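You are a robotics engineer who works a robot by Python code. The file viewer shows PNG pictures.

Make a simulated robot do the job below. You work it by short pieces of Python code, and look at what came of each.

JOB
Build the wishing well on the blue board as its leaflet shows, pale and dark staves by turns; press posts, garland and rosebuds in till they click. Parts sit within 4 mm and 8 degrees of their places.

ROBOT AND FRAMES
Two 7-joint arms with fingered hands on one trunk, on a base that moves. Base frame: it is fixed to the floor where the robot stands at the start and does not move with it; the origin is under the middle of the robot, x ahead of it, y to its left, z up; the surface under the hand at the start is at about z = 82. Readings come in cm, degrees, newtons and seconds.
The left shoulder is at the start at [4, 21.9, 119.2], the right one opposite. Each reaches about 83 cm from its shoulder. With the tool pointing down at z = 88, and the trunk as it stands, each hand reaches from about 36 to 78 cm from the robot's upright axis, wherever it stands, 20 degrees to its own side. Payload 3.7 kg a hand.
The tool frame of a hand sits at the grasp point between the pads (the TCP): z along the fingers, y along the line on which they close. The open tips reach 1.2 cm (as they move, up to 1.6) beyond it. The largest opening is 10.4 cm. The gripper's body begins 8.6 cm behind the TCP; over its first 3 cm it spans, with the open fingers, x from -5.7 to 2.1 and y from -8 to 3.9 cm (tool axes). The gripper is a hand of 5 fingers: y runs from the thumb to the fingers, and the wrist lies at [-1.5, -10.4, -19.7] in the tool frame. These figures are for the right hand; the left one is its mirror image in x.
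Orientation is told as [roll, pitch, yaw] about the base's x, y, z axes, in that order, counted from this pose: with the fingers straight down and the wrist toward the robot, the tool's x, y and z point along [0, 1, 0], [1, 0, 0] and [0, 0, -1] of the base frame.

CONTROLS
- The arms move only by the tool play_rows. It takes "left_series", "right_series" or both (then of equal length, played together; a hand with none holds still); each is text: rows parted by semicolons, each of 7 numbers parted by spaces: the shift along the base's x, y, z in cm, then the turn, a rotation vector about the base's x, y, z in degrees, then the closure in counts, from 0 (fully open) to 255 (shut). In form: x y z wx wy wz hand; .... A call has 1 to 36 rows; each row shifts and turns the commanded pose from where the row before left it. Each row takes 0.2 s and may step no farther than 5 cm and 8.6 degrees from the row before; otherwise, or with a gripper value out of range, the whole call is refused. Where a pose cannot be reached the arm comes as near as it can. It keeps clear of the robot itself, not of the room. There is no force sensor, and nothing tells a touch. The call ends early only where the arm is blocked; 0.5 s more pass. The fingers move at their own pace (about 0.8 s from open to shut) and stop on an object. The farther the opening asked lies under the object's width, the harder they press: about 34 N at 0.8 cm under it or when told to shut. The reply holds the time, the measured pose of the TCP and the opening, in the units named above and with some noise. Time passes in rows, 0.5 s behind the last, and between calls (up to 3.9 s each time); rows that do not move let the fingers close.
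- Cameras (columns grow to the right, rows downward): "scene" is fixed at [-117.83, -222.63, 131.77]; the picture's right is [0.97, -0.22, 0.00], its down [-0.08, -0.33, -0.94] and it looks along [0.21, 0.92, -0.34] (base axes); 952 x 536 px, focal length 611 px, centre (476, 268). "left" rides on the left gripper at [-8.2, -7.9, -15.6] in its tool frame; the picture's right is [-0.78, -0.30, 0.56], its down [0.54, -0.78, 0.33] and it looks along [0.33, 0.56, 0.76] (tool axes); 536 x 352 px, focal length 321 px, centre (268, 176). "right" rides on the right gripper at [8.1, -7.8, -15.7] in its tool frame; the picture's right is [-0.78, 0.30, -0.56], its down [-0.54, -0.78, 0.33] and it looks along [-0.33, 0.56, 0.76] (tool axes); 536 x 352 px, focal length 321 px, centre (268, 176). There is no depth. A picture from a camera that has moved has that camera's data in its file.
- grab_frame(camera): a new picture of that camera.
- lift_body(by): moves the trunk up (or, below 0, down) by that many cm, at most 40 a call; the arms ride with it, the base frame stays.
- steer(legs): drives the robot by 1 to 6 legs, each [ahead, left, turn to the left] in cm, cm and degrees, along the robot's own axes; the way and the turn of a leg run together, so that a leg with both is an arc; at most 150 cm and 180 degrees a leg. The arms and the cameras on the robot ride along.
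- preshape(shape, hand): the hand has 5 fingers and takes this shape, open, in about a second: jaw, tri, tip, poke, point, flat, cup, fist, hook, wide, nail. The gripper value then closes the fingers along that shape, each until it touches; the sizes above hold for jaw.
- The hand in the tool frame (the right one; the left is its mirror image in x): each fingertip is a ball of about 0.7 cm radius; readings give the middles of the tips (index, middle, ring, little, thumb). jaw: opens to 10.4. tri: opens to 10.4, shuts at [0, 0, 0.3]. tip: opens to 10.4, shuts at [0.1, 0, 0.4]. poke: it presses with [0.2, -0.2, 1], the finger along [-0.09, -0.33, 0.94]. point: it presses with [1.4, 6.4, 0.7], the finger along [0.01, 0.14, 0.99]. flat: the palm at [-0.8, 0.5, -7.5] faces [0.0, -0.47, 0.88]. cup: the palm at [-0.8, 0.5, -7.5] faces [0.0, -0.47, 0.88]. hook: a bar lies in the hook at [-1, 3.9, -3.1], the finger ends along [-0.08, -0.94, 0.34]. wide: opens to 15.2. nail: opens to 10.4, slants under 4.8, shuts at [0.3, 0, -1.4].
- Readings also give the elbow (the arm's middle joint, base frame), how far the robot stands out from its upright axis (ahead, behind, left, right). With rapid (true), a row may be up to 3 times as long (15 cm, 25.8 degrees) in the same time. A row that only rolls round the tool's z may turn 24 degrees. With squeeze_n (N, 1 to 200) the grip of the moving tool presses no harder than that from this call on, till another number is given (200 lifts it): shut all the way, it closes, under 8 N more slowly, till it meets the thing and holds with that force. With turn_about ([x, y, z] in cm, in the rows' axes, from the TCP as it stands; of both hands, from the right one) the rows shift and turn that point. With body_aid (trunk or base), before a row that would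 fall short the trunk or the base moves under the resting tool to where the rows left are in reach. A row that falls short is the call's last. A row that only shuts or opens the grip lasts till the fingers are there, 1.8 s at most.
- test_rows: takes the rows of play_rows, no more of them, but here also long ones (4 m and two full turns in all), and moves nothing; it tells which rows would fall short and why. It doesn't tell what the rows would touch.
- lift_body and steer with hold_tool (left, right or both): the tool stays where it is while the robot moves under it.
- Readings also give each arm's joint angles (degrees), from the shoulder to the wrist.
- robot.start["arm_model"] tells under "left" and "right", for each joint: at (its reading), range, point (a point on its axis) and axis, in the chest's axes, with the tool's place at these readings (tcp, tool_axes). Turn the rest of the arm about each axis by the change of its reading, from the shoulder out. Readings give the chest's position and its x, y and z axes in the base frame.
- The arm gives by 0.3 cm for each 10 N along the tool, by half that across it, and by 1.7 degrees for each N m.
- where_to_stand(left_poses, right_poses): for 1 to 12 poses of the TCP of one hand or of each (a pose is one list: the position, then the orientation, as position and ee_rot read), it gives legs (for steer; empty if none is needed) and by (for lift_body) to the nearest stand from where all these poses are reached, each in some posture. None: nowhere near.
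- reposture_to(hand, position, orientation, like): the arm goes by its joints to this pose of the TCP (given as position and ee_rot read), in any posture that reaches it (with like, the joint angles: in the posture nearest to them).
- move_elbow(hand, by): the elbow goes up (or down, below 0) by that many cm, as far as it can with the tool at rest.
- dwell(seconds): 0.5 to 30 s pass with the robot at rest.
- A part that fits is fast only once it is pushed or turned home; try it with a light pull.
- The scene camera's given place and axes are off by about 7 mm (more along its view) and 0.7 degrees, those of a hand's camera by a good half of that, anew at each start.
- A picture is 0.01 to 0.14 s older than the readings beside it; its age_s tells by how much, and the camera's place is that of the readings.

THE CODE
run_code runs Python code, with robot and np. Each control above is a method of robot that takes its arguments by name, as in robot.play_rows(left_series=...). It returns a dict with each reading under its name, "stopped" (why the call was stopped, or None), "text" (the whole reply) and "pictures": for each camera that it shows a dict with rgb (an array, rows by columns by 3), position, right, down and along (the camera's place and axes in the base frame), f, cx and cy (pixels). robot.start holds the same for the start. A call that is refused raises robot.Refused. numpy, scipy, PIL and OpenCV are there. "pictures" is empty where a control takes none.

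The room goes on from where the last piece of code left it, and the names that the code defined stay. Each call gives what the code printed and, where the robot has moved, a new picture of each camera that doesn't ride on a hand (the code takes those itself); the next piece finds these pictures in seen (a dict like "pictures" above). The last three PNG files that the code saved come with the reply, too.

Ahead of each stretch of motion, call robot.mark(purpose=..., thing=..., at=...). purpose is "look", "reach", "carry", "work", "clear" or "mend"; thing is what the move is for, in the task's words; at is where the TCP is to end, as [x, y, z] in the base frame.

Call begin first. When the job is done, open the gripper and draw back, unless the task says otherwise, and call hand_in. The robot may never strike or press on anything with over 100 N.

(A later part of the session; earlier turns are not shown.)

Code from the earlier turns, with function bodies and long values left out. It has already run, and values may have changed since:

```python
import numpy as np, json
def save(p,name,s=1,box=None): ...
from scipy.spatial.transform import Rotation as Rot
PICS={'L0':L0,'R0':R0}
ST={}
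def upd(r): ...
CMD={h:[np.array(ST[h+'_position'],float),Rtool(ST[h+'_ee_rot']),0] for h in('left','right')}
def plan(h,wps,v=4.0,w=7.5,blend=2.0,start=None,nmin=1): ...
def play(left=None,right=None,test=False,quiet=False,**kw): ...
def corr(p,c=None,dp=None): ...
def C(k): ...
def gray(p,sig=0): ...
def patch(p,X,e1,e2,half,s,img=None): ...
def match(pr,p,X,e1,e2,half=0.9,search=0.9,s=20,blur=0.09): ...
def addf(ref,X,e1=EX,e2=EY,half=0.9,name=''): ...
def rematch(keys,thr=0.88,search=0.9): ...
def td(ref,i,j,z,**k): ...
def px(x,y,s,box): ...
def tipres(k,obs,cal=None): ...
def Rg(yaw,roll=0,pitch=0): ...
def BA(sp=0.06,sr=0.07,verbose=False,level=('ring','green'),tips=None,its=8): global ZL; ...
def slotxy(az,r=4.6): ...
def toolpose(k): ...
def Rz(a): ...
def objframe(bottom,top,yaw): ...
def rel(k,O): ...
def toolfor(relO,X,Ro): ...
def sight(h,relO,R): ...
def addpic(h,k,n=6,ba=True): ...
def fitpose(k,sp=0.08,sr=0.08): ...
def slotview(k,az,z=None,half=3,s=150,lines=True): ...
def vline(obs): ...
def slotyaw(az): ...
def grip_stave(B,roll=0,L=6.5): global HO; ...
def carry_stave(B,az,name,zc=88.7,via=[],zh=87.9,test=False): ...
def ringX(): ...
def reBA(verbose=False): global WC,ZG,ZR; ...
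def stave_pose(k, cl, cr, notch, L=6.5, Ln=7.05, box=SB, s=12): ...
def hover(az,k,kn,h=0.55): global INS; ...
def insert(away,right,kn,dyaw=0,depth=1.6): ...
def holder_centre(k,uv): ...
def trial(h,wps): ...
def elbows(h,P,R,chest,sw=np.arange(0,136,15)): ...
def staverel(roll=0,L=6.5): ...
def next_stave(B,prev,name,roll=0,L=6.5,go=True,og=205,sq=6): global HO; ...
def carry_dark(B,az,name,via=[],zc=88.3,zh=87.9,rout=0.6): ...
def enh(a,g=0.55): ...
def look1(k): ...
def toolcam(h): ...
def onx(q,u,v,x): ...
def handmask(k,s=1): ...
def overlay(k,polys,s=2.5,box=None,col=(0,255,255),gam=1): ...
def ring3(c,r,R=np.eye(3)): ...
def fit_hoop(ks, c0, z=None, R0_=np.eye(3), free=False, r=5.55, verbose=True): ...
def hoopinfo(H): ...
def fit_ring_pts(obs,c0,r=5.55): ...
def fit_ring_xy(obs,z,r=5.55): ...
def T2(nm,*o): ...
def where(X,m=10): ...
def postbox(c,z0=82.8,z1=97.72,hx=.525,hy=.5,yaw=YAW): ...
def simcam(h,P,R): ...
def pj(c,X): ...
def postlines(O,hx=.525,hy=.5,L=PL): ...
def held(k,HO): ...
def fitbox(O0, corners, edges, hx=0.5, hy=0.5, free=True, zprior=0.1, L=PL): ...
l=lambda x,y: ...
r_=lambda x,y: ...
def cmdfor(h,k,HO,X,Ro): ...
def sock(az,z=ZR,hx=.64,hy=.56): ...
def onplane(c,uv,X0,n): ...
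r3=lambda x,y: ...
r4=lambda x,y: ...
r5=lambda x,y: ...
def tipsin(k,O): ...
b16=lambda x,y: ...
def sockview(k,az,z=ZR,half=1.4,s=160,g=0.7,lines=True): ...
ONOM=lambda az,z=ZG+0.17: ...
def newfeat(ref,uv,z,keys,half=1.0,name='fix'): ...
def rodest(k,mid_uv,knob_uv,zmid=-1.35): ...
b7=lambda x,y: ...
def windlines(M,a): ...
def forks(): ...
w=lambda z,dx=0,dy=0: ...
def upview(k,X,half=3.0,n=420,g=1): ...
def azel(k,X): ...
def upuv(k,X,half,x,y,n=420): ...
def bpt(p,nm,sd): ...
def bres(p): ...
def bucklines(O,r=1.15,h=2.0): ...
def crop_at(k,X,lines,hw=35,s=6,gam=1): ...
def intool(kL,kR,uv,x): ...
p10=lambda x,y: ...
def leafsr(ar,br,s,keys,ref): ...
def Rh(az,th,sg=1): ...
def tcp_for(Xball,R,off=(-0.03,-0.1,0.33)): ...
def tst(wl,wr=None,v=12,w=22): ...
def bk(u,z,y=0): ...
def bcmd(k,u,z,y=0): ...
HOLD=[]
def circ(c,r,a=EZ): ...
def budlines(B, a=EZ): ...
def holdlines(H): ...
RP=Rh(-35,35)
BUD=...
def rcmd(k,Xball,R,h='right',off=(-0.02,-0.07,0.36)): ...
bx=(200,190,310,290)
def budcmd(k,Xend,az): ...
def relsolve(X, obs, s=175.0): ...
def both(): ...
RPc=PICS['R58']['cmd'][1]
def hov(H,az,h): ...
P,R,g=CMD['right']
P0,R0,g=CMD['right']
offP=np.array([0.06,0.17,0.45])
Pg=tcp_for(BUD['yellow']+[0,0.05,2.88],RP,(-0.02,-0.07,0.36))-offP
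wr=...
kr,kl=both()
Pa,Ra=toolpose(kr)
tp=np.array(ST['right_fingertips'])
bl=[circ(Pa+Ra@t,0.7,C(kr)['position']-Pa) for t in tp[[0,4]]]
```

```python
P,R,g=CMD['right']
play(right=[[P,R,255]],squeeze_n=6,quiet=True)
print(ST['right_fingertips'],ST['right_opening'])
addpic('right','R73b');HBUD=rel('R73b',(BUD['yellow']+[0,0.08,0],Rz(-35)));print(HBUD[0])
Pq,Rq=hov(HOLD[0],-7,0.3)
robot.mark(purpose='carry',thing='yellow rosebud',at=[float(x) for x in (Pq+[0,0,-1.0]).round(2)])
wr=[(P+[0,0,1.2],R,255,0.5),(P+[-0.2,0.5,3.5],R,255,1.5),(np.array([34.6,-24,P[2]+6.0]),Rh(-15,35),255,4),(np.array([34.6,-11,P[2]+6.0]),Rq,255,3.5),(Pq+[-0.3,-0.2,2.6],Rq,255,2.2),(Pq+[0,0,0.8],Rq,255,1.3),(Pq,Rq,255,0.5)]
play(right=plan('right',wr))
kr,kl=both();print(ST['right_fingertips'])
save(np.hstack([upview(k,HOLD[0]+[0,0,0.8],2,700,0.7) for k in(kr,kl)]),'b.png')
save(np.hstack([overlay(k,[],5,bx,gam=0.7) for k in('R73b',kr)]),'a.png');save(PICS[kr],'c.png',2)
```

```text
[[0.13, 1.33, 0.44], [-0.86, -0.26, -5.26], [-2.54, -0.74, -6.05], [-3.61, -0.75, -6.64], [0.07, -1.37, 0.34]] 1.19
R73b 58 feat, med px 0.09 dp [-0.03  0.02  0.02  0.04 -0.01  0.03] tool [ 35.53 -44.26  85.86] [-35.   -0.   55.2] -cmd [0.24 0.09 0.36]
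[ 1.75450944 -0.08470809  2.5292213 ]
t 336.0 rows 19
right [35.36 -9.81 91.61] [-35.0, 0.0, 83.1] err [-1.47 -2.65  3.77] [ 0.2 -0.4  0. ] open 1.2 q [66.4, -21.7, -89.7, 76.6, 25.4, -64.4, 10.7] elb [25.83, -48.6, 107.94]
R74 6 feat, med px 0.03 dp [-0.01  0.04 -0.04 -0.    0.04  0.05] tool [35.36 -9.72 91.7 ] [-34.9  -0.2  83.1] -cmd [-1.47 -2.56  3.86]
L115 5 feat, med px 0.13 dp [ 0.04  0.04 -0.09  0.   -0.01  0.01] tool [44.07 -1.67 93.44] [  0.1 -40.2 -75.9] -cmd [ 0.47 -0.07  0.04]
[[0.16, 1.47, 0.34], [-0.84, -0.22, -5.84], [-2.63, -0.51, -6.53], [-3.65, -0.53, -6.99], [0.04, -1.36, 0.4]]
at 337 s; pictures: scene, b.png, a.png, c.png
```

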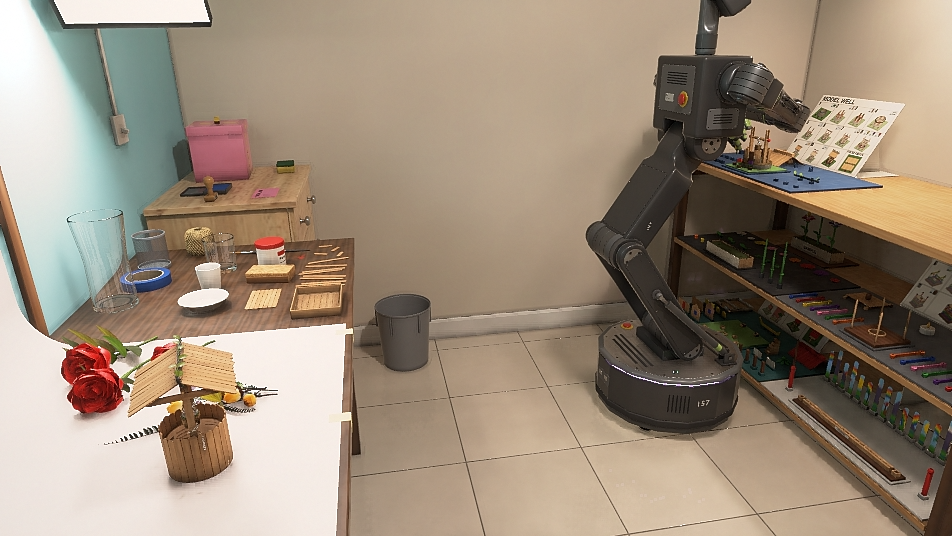

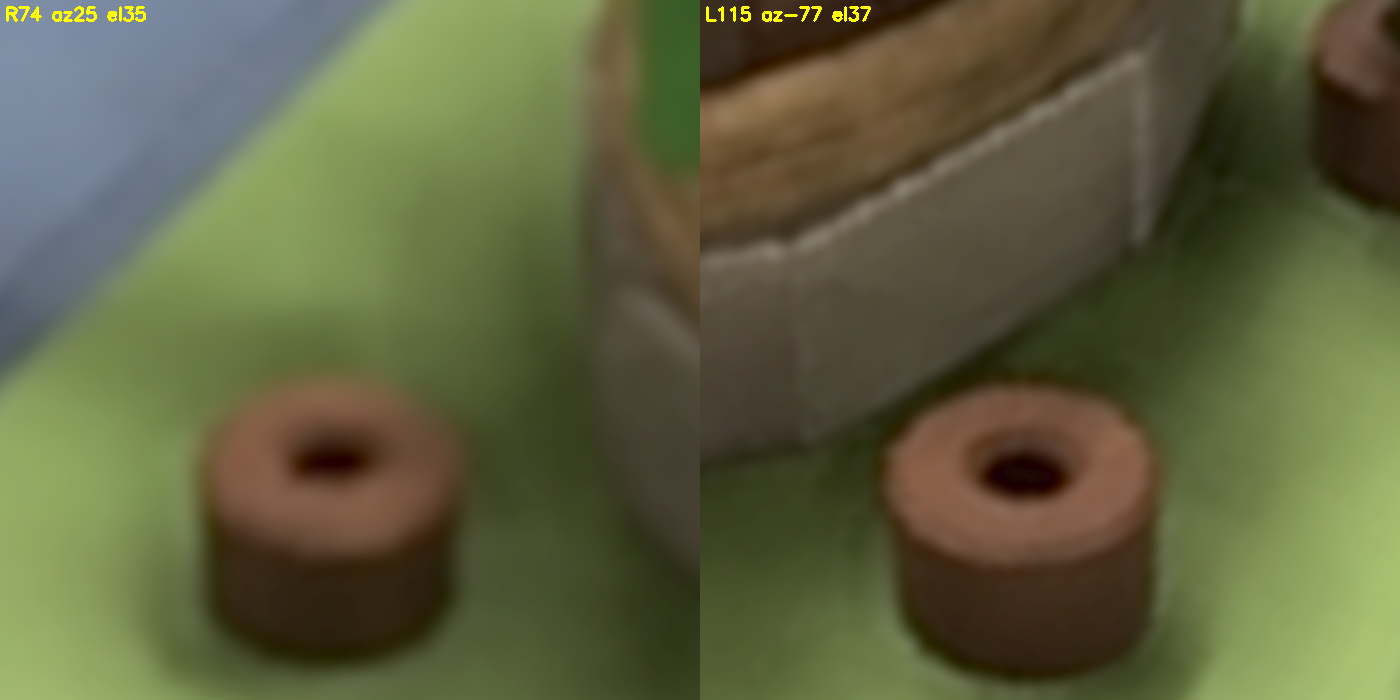

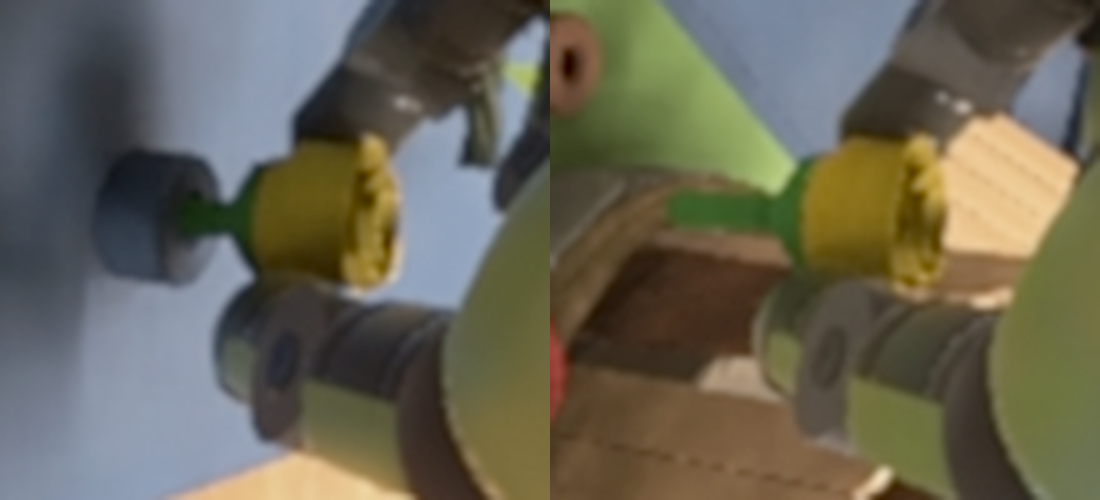

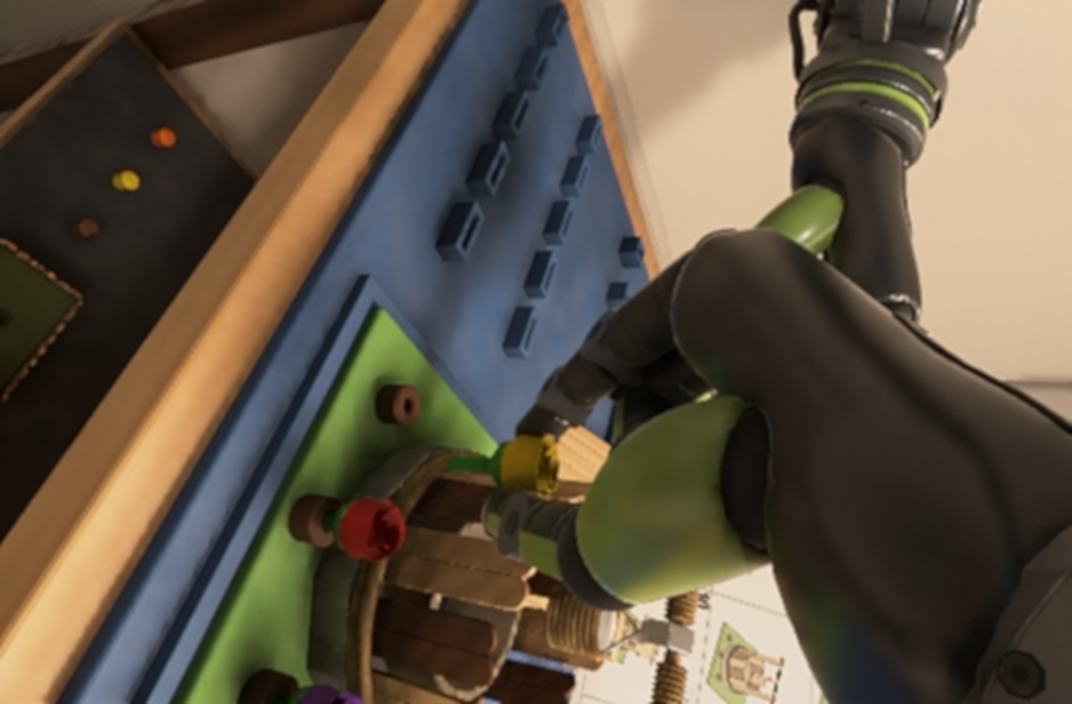

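```python
Pa,Ra=toolpose('R74')
CMD['right']=[Pa-[0.05,0.1,0.4],Rq,255]
pr=plan('right',[(Pq+[-0.3,-0.2,2.6],Rq,255,2.2),(Pq+[0,0,0.8],Rq,255,1.3),(Pq+[0,0,-1.5],Rq,255,0.5)])
r=play(right=pr,test=True)
print(ST['stopped'])
```

```text
right hand would fall short: row 1, 2, 3 (row 1: joint 2 at its end (1 is at the shoulder); short by 0.7 cm and 0.0 degrees; no clear posture reaches the last pose from here; it does with the base 7.1 cm ahead and 7.1 to the left; it does with the tool turned by [10.0, 9.0, 6.0] degrees about the base axes; with body_aid the robot looks for a place from which the rows are in reach)
right fingertips at the last pose, as now bent (base frame): [[37.1, -5.9, 86.1], [34.1, -7.1, 91.7], [35.1, -7.6, 93.3], [35.7, -7.7, 94.3], [36.7, -8.7, 86.2]]
None
at 337 s; pictures: scene
```

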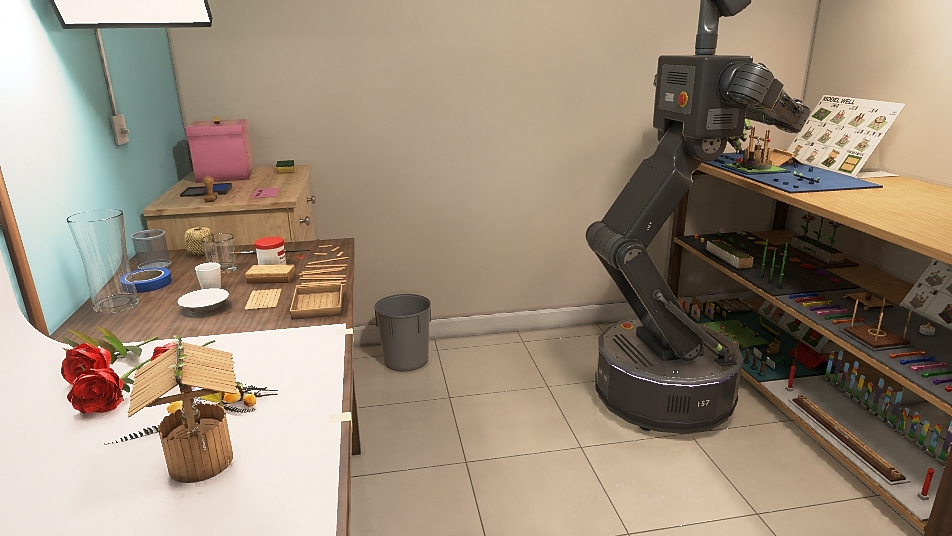

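```python
r=upd(robot.steer(legs=[[0,7,0]],hold_tool='both'));print(r['text'][:700])
kr,kl=both()
for h,k in(('right',kr),('left',kl)):
    Pa,Ra=toolpose(k);print(h,Pa.round(2),(Pa-CMD[h][0]).round(2),Rot.from_matrix(Ra@CMD[h][1].T).as_rotvec(degrees=True).round(1))
print(ST['robot x, y, heading'],ST['right_joint angles'],ST['left_joint angles'],ST['left_elbow'])
save(overlay(kl,sum([holdlines(h) for h in HOLD],[]),2.5),'a.png');save(overlay(kr,sum([holdlines(h) for h in HOLD],[]),2.5),'b.png')
```

```text
t: 339.0
left_position: [44.03, -1.75, 93.41]
left_ee_rot: [0.2, -40.1, -75.9]
left_opening: 0.0
left_shape: tip
left_fingertips: [[-0.56, 0.32, 0.39], [0.82, -0.12, -5.93], [2.55, -0.48, -6.63], [3.66, -0.56, -7.04], [-0.19, -0.53, 0.29]]
left_joint angles: [36.2, 58.8, -36.8, 67.1, 143.8, -77.2, -93.8]
left_elbow: [11.1, 15.12, 106.06]
right_position: [35.48, -9.83, 91.53]
right_ee_rot: [-35.0, 0.0, 83.0]
right_opening: 1.2
right_shape: tip
right_fingertips: [[0.16, 1.47, 0.34], [-0.84, -0.22, -5.84], [-2.63, -0.51, -6.53], [-3.65, -0.53, -6.99], [0.04, -1.36, 0.4]]
right_joint angles: [65.9, -8.9, -89.3, 93.8, 24.4, -68.7, 12.2]
right_elbow: [27.93, -48.32, 106.68]
trunk travel left (down
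R75 7 feat, med px 0.05 dp [-0.02  0.02  0.03 -0.01 -0.03  0.03] tool [35.59 -9.7  91.61] [-35.   -0.2  83.1] -cmd [0.28 0.12 0.31]
L116 5 feat, med px 0.28 dp [-0.01  0.03 -0.21  0.04  0.   -0.04] tool [44.09 -1.69 93.4 ] [  0.2 -40.2 -76. ] -cmd [ 0.49 -0.09  0.  ]
right [35.59 -9.7  91.61] [0.28 0.12 0.31] [ 0.4 -0.4  0.1]
left [44.09 -1.69 93.4 ] [ 0.49 -0.09  0.  ] [-0.1 -0.2 -0.8]
[-4.82, -33.06, -0.2] [65.9, -8.8, -89.3, 93.9, 24.4, -68.7, 12.2] [36.1, 58.8, -36.8, 67.2, 143.8, -77.2, -93.8] [11.1, 15.12, 106.06]
at 340 s; pictures: scene, a.png, b.png
```

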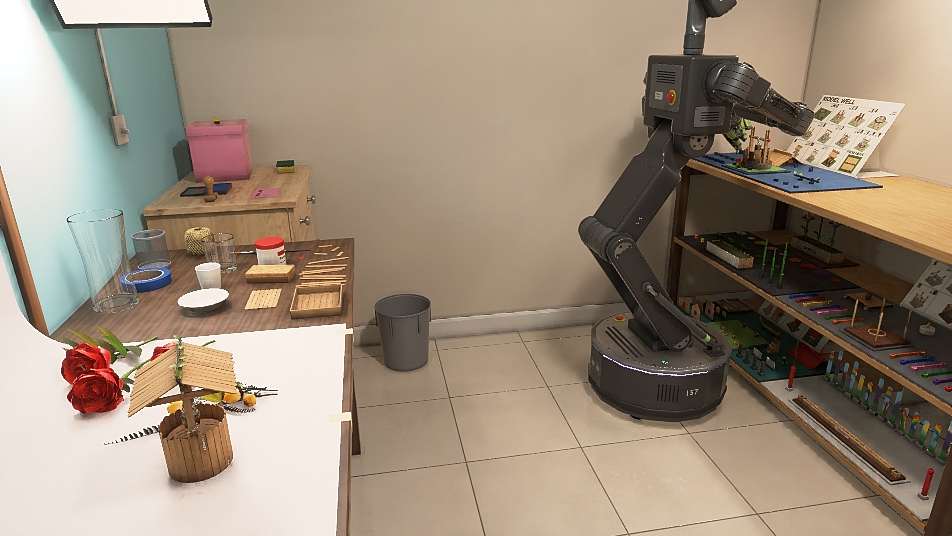

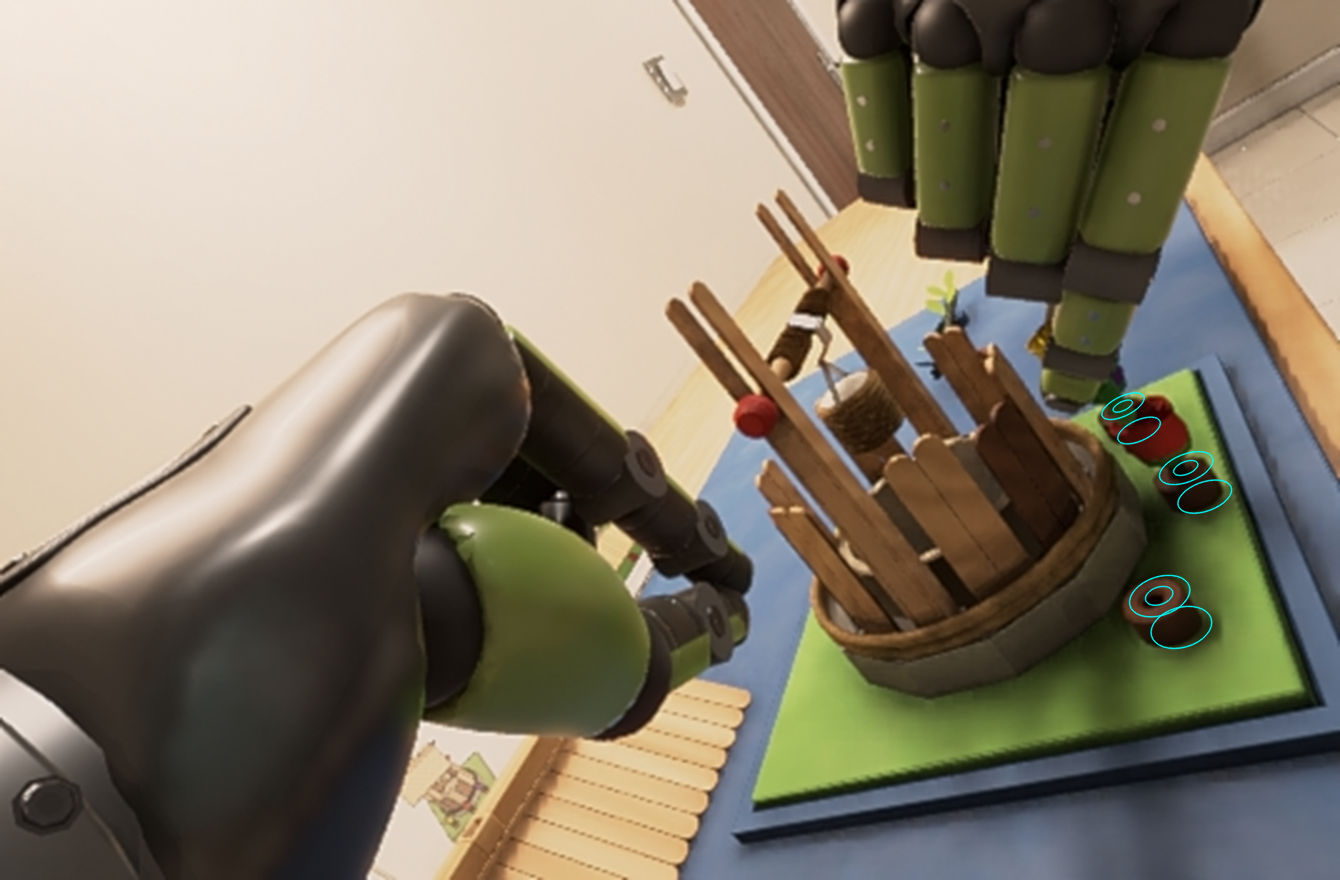

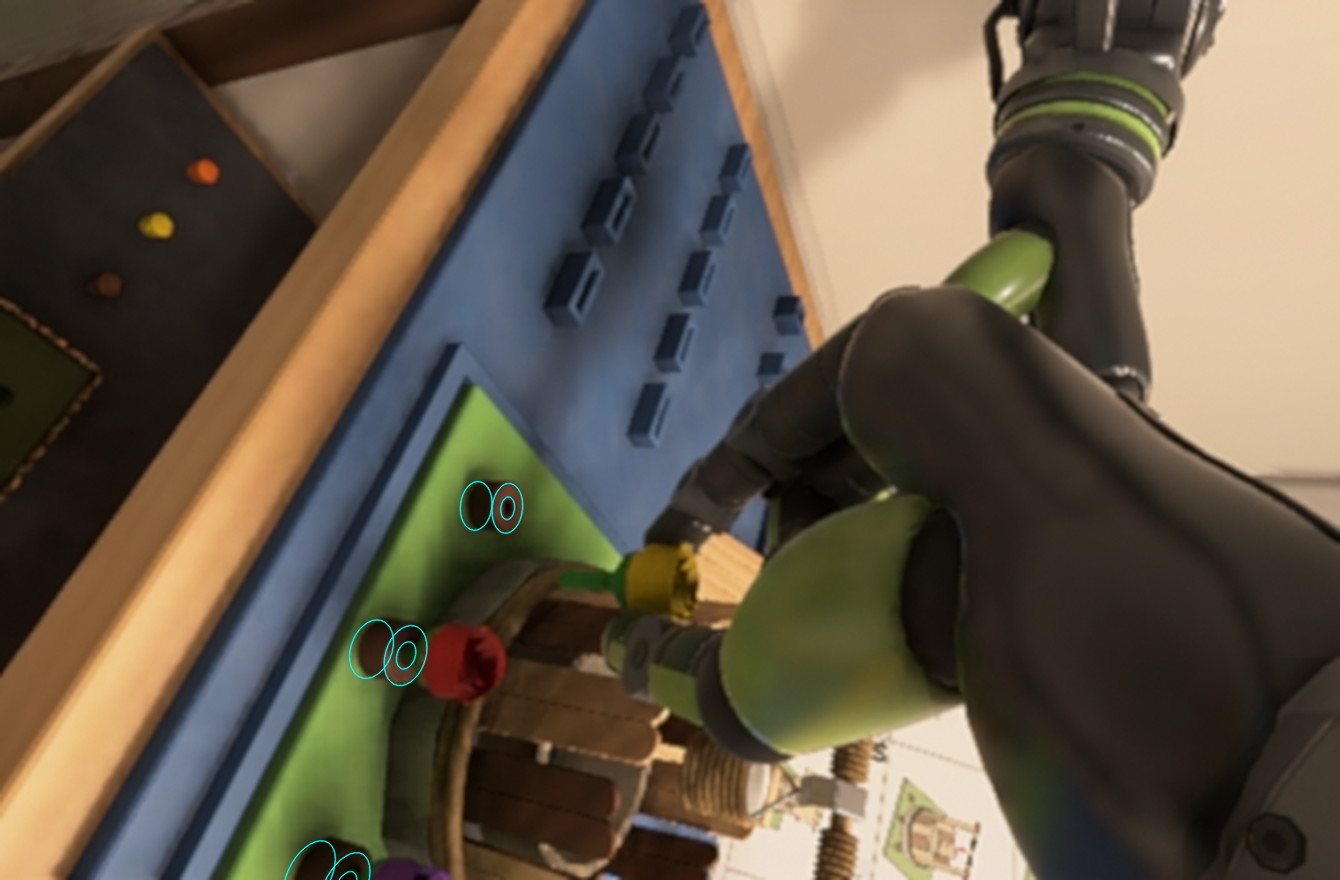

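```python
Pq,Rq=budcmd('R75',HOLD[0]+[0,0.06,0.35],-7)
pr=plan('right',[(Pq+[-0.2,-0.2,2.4],Rq,255,2.0),(Pq+[0,0,0.8],Rq,255,1.3),(Pq,Rq,255,0.5)])
r=play(right=pr);print(r['text'][:120])
kr,kl=both();print(ST['right_fingertips'])
save(np.hstack([upview(k,HOLD[0]+[0,0,0.8],2,700,0.7) for k in(kr,kl)]),'b.png');save(PICS[kl],'c.png',2)
```

```text
t 341.0 rows 6
right [36.72 -7.26 88.3 ] [-35.0, 0.0, 83.1] err [0.15 0.01 0.3 ] [ 0.4 -0.4 -0.1] open 1.2 q [63.0, -12.9, -91.2, 83.5, 22.1, -62.4, 11.0] elb [26.56, -46.21, 105.68]
t: 341.0
left_position: [43.9, -1.73, 93.51]
left_ee_rot: [0.2, -40.1, -75.9]
left_opening: 0.0
left_shape: tip
left_fin
few features 2
L117 5 feat, med px 0.28 dp [-0.01  0.04 -0.22  0.04 -0.   -0.04] tool [44.1  -1.66 93.4 ] [  0.2 -40.1 -75.9] -cmd [ 0.5  -0.06  0.  ]
[[0.16, 1.47, 0.34], [-0.84, -0.22, -5.84], [-2.63, -0.51, -6.53], [-3.65, -0.53, -6.99], [0.04, -1.36, 0.4]]
at 342 s; pictures: scene, b.png, c.png
```

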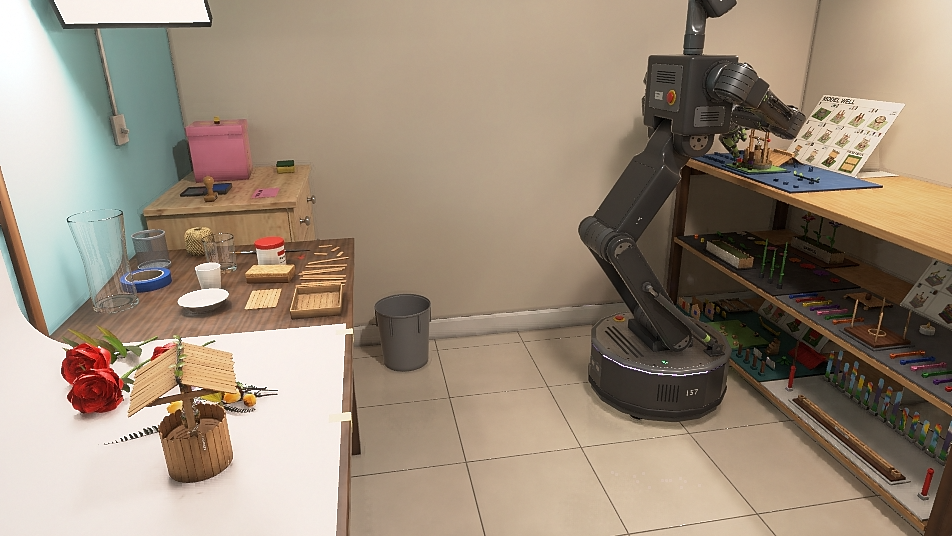

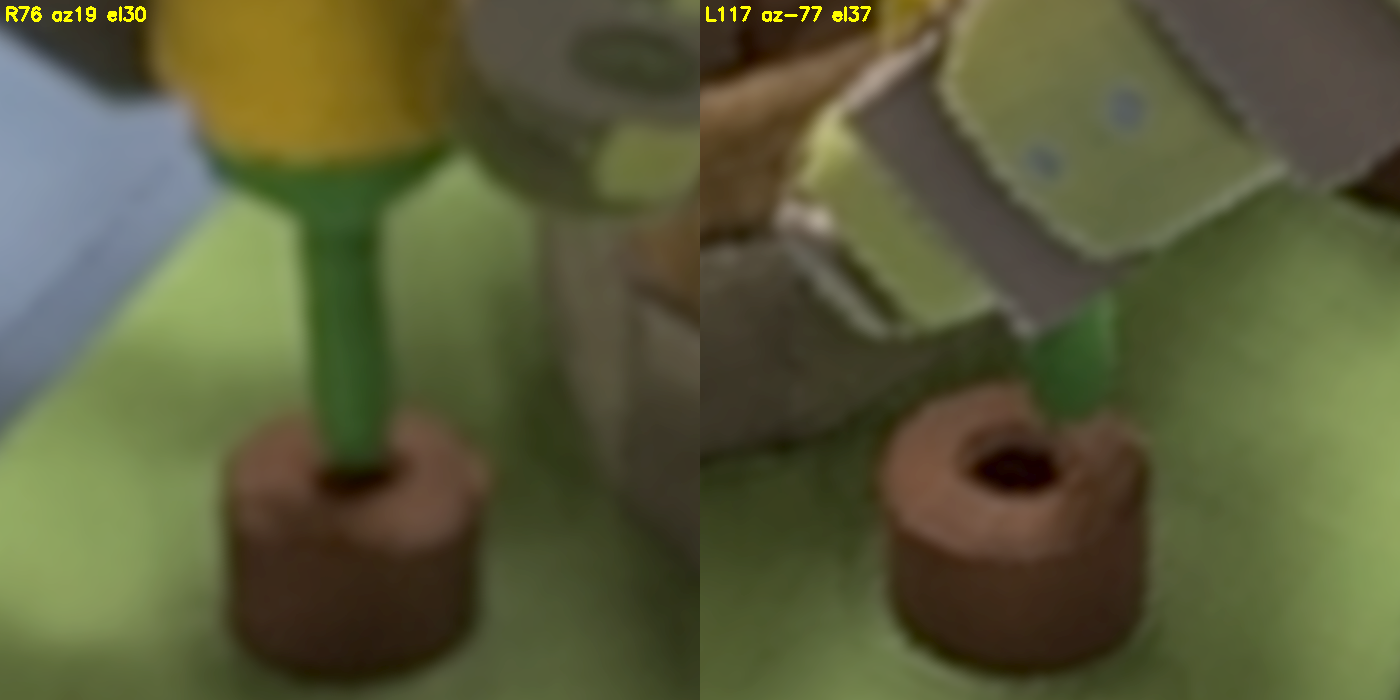

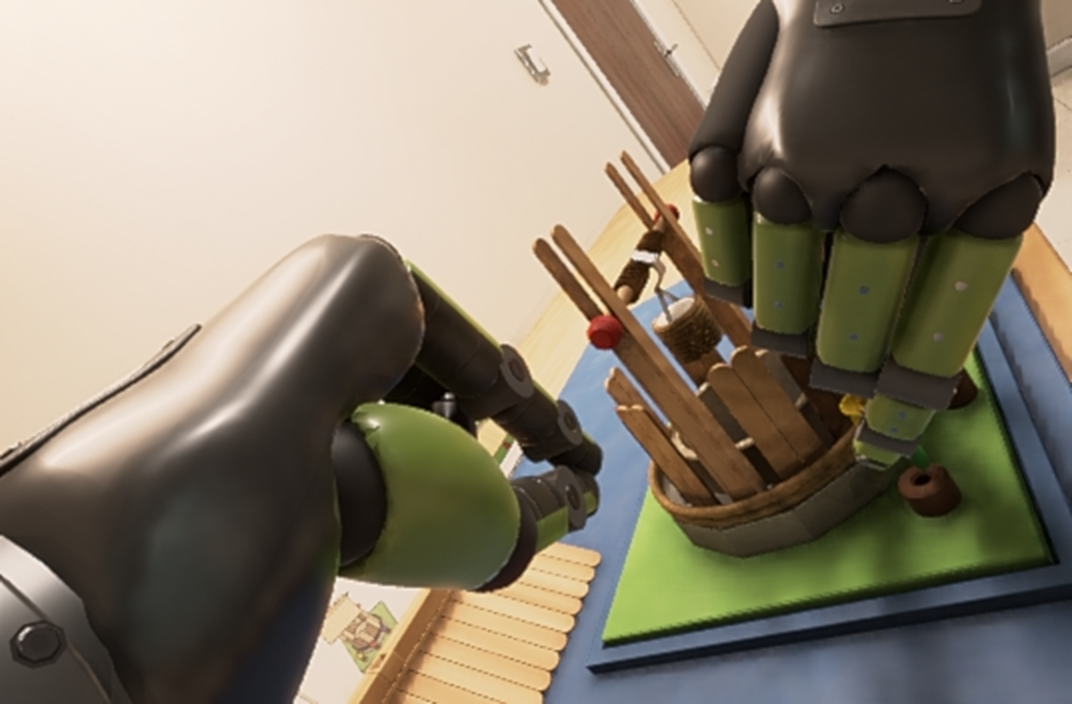

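```python
d=relsolve(HOLD[0],[(kr,355-357,478-452),(kl,1072-1016,462-395)])
P,R,g=CMD['right']
play(right=plan('right',[(P-d+[0.03,0.02,0.17],R,None,0.3)],blend=1))
kr,kl=both()
save(np.hstack([upview(k,HOLD[0]+[0,0,0.8],2,700,0.7) for k in(kr,kl)]),'b.png')
```

```text
offset [-0.31 -0.11  0.42] res [ 0.01  0.01  0.   -0.02]
t 342.4 rows 2
right [36.98 -7.23 87.92] [-35.0, 0.0, 83.1] err [ 0.07 -0.09  0.17] [ 0.4 -0.4 -0.1] open 1.21 q [62.9, -13.2, -91.3, 82.6, 22.1, -61.8, 10.7] elb [26.55, -45.78, 105.22]
few features 2
L118 5 feat, med px 0.29 dp [-0.01  0.03 -0.22  0.04 -0.   -0.04] tool [44.1  -1.67 93.4 ] [  0.2 -40.1 -75.9] -cmd [ 0.5  -0.07 -0.  ]
at 343 s; pictures: scene, b.png
```

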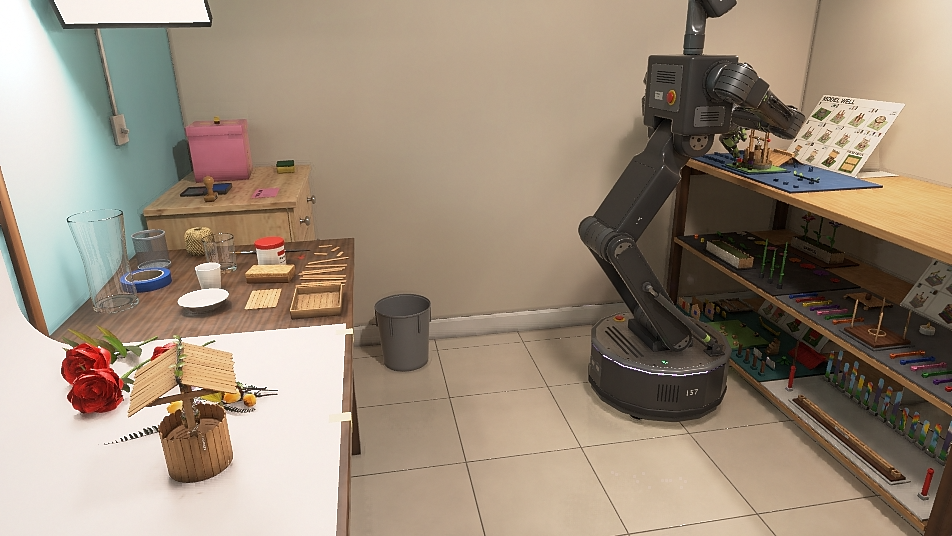

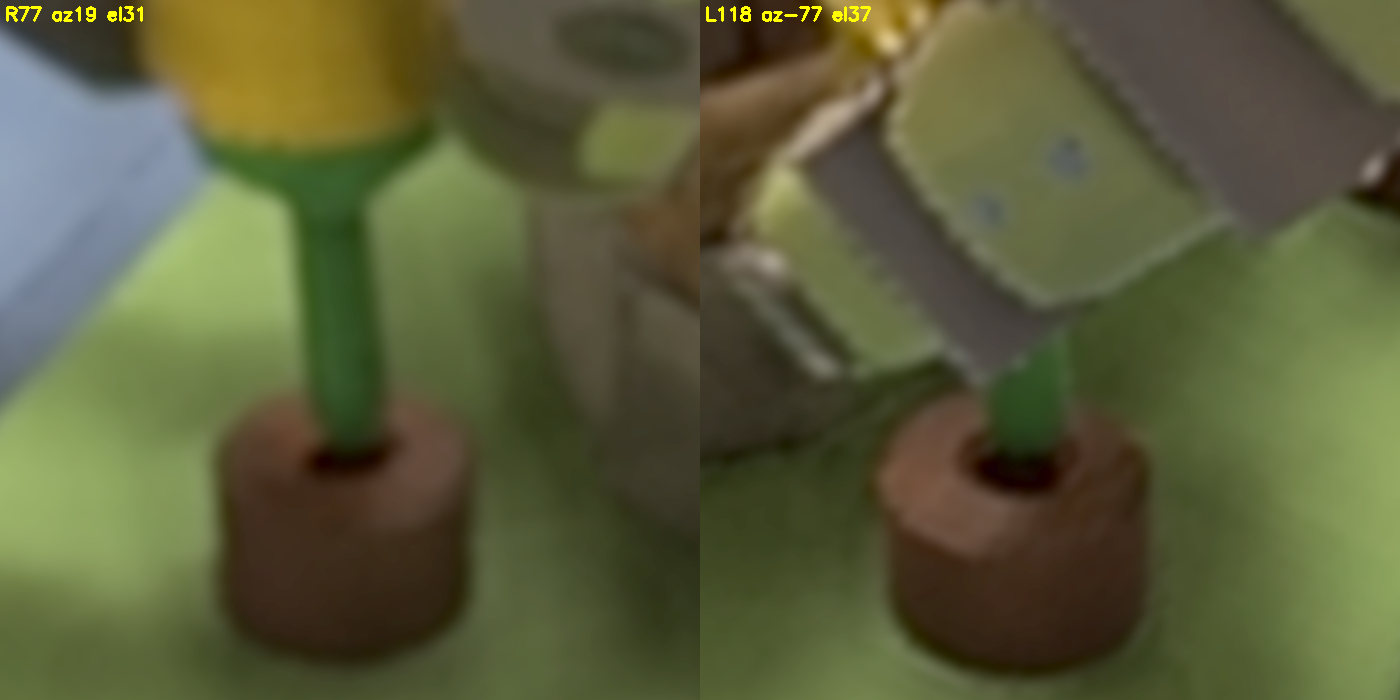

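```python
P,R,g=CMD['right']
play(right=plan('right',[(P+[0.05,0.02,-0.25],R,None,0.25),(P+[0.03,-0.02,-0.76],R,None,0.3)],blend=1))
k0=kr;kr,kl=both()
save(np.hstack([upview(k,HOLD[0]+[0,0,0.8],2,700,0.7) for k in(kr,kl)]),'b.png')
save(np.hstack([overlay(k,[],5,bx,gam=0.7) for k in(k0,kr)]),'a.png');print(ST['right_fingertips'])
```

```text
t 344.0 rows 4
right [37.06 -7.21 87.08] [-34.9, 0.1, 83.0] err [ 0.12 -0.05  0.09] [ 0.3 -0.3 -0.2] open 1.29 q [62.0, -13.2, -91.8, 81.5, 21.4, -60.6, 10.7] elb [26.54, -45.96, 105.22]
R78 4 feat, med px 0.25 dp [-0.01  0.02  0.04  0.   -0.04  0.02] tool [37.09 -7.08 87.24] [-35.   -0.1  83.1] -cmd [0.14 0.08 0.24]
L119 5 feat, med px 0.28 dp [-0.    0.04 -0.22  0.04 -0.   -0.04] tool [44.1  -1.67 93.4 ] [  0.2 -40.1 -75.9] -cmd [ 0.5  -0.07  0.  ]
[[0.12, 1.31, 0.41], [-0.84, -0.22, -5.84], [-2.63, -0.51, -6.53], [-3.65, -0.53, -6.99], [0.01, -1.41, 0.26]]
at 345 s; pictures: scene, b.png, a.png
```

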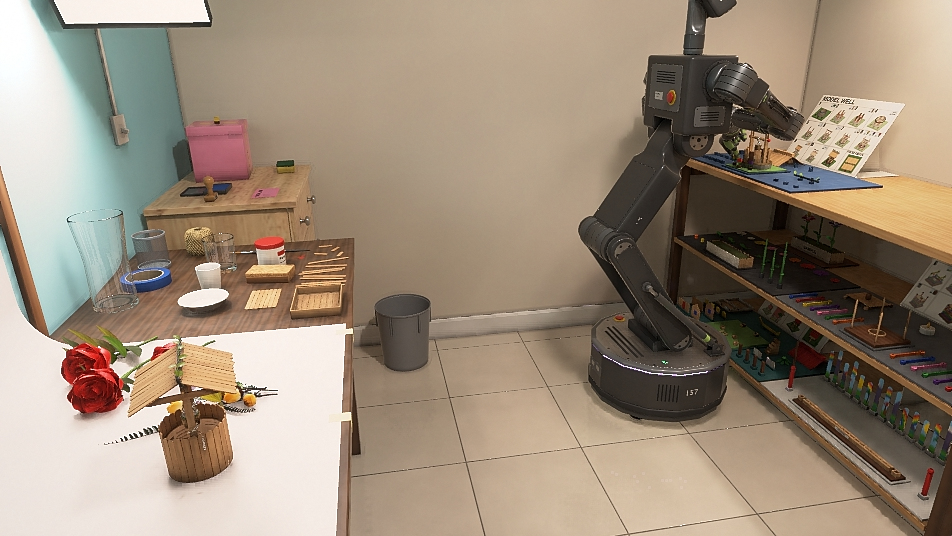

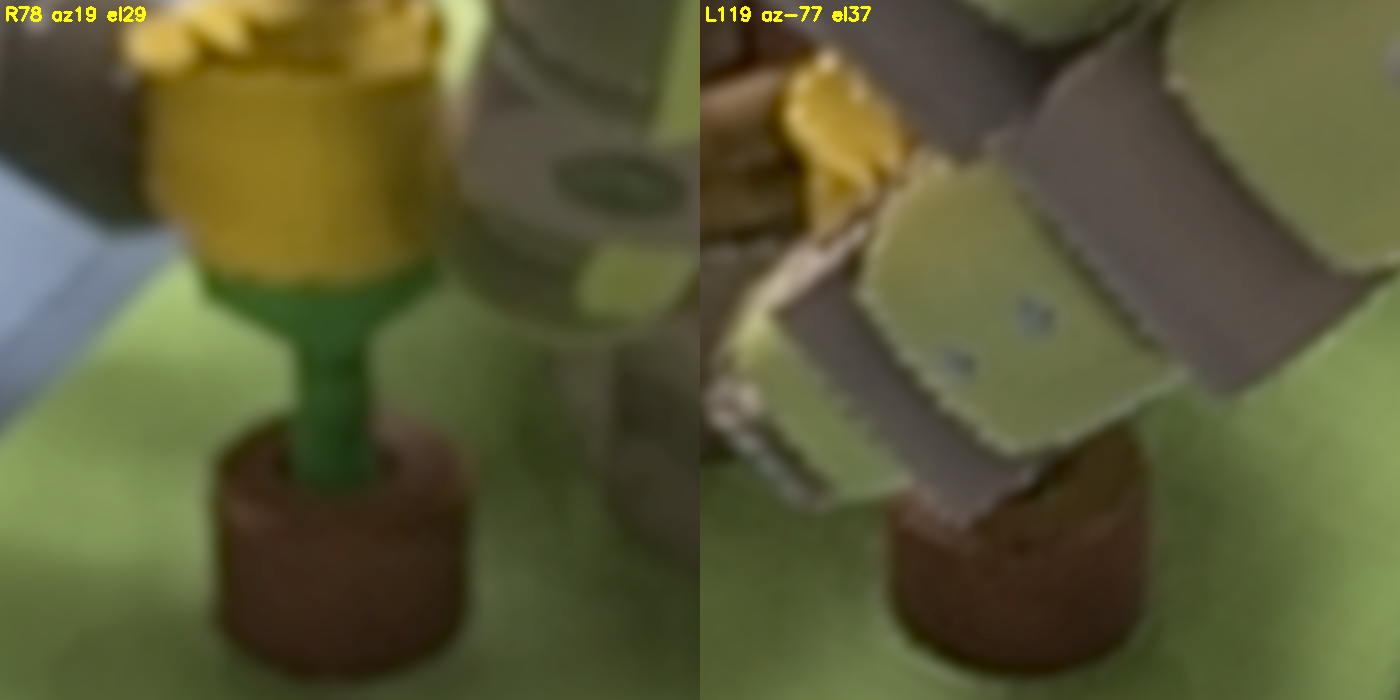

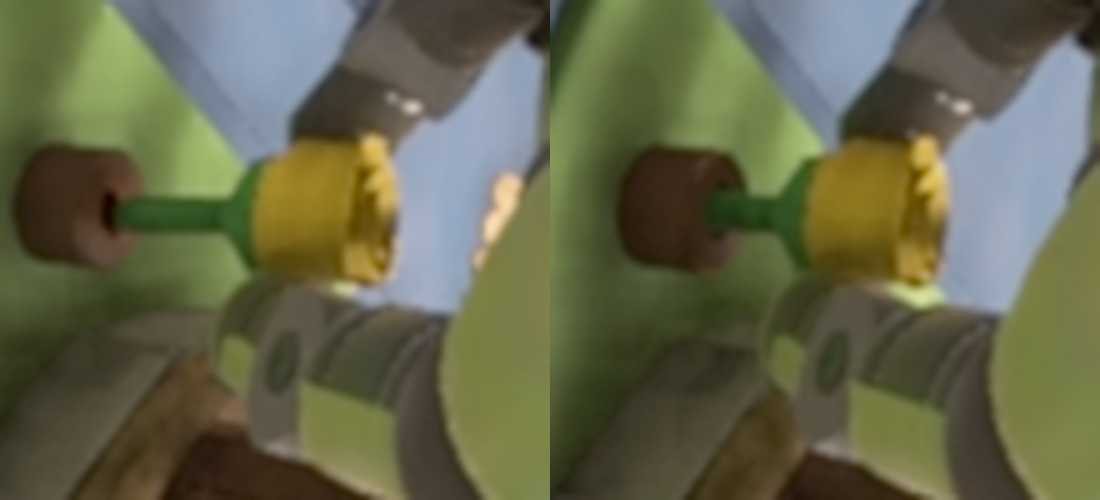

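```python
P,R,g=CMD['right'];PB0=P.copy()
robot.mark(purpose='work',thing='yellow rosebud',at=[36.95,-7.2,86.7])
play(right=[[P+[-0.08,-0.04,0],R,255]]+plan('right',[(P+[-0.15,-0.1,-1.03],R,None,0.25)],blend=1,start=[P+[-0.08,-0.04,0],R,255]),squeeze_n=12)
k0=kr;kr,kl=both()
save(np.hstack([upview(k,HOLD[0]+[0,0,0.8],2,700,0.7) for k in(kr,kl)]),'b.png')
save(np.hstack([overlay(k,[],5,bx,gam=0.7) for k in(k0,kr)]),'a.png');print(ST['right_fingertips'])
```

```text
t 346.0 rows 6
right [36.91 -7.32 86.63] [-35.2, -0.3, 83.1] err [ 0.12 -0.06  0.67] [ 0.7 -0.6 -0.1] open 1.19 q [61.2, -13.0, -92.2, 81.5, 20.1, -60.1, 11.2] elb [25.97, -45.88, 104.24]
R79 4 feat, med px 0.02 dp [-0.    0.01 -0.    0.    0.    0.01] tool [36.96 -7.13 86.65] [-35.4  -0.6  83.1] -cmd [0.16 0.14 0.69]
L120 5 feat, med px 0.28 dp [-0.01  0.03 -0.23  0.04 -0.   -0.04] tool [44.07 -1.7  93.41] [  0.3 -40.1 -76. ] -cmd [ 0.47 -0.1   0.01]
[[0.07, 1.31, 0.36], [-0.84, -0.22, -5.84], [-2.63, -0.51, -6.53], [-3.65, -0.53, -6.99], [0.03, -1.32, 0.3]]
at 346 s; pictures: scene, b.png, a.png
```

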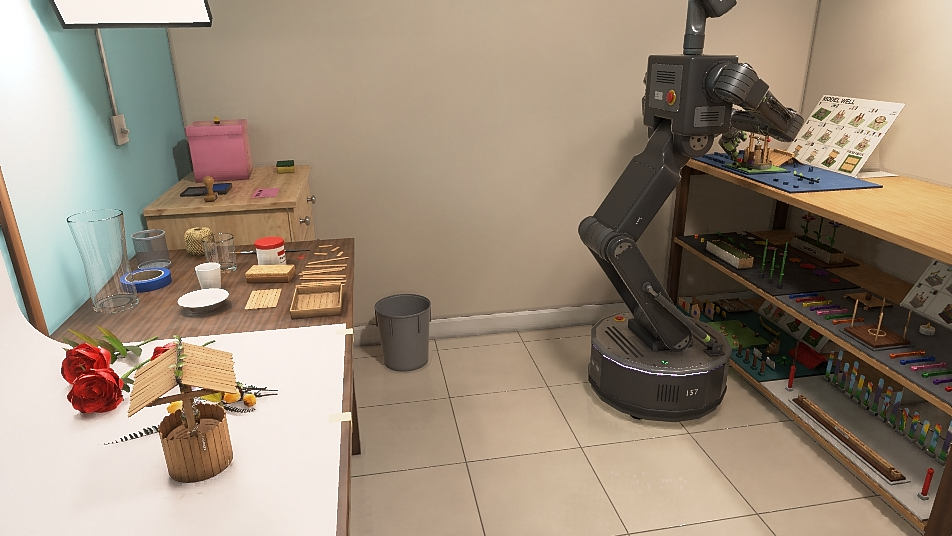

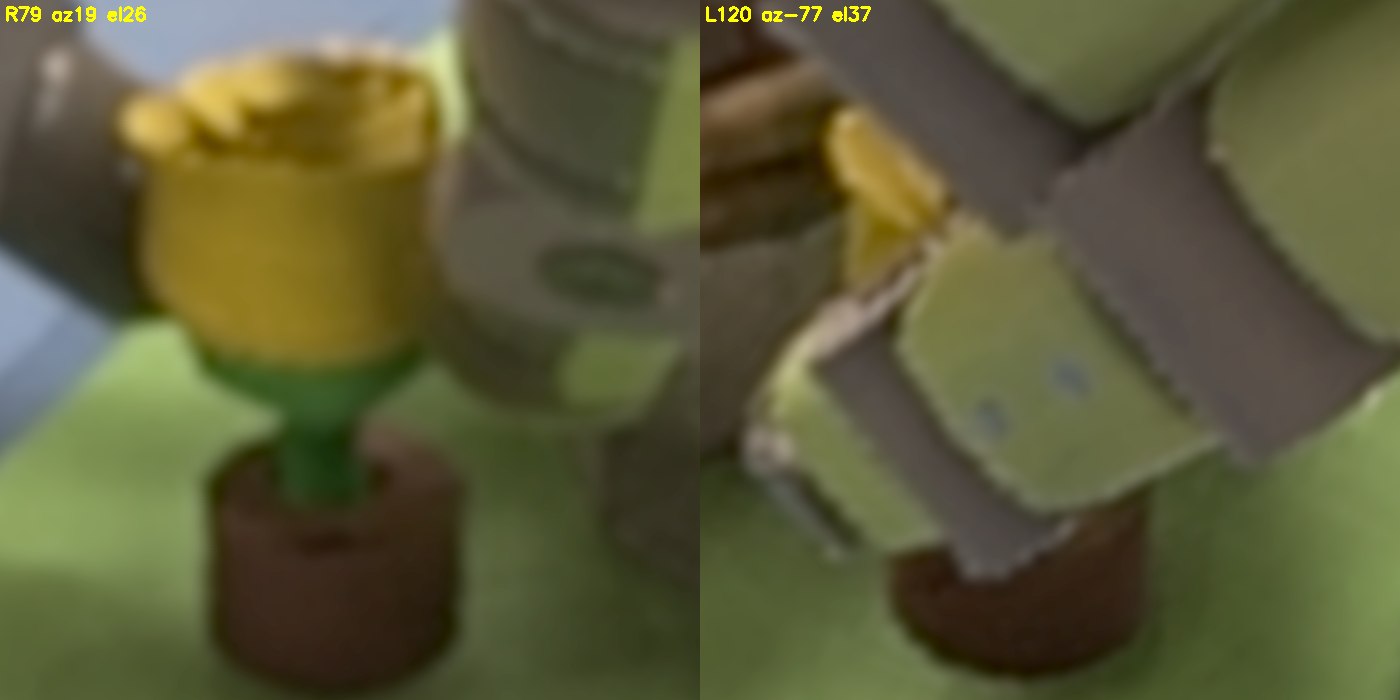

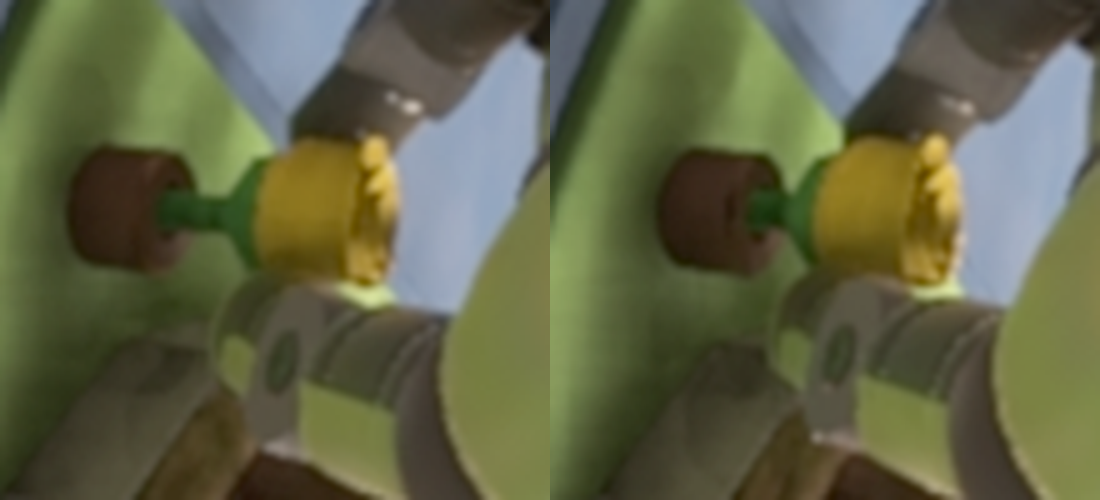

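```python
P,R,g=CMD['right']
play(right=plan('right',[(P+[0,-0.05,0.48],R,None,0.3)],blend=1),quiet=True)
P,R,g=CMD['right']
play(right=[[P,R,255],[P,R,255]]+plan('right',[(P+[0,-0.03,0.6],R,None,0.2)],blend=1),squeeze_n=2)
kr,kl=both()
save(np.hstack([upview(k,HOLD[0]+[0,0,0.8],2,700,0.7) for k in(kr,kl)]),'b.png');print(ST['right_fingertips'])
```

```text
t 349.0 rows 6
right [36.97 -7.41 87.25] [-34.9, 0.0, 83.0] err [ 0.18 -0.07  0.21] [ 0.4 -0.3 -0.2] open 0.95 q [61.9, -12.8, -91.6, 82.4, 21.2, -61.2, 10.7] elb [26.12, -46.18, 104.77]
few features 2
L121 5 feat, med px 0.28 dp [-0.    0.04 -0.22  0.05 -0.   -0.04] tool [44.11 -1.66 93.39] [  0.2 -40.1 -75.9] -cmd [ 0.51 -0.06 -0.01]
[[0.03, 1.5, 0.48], [-0.89, -0.34, -5.2], [-2.58, -0.58, -5.9], [-3.7, -0.62, -6.48], [0.18, -1.45, 0.38]]
at 350 s; pictures: scene, b.png
```

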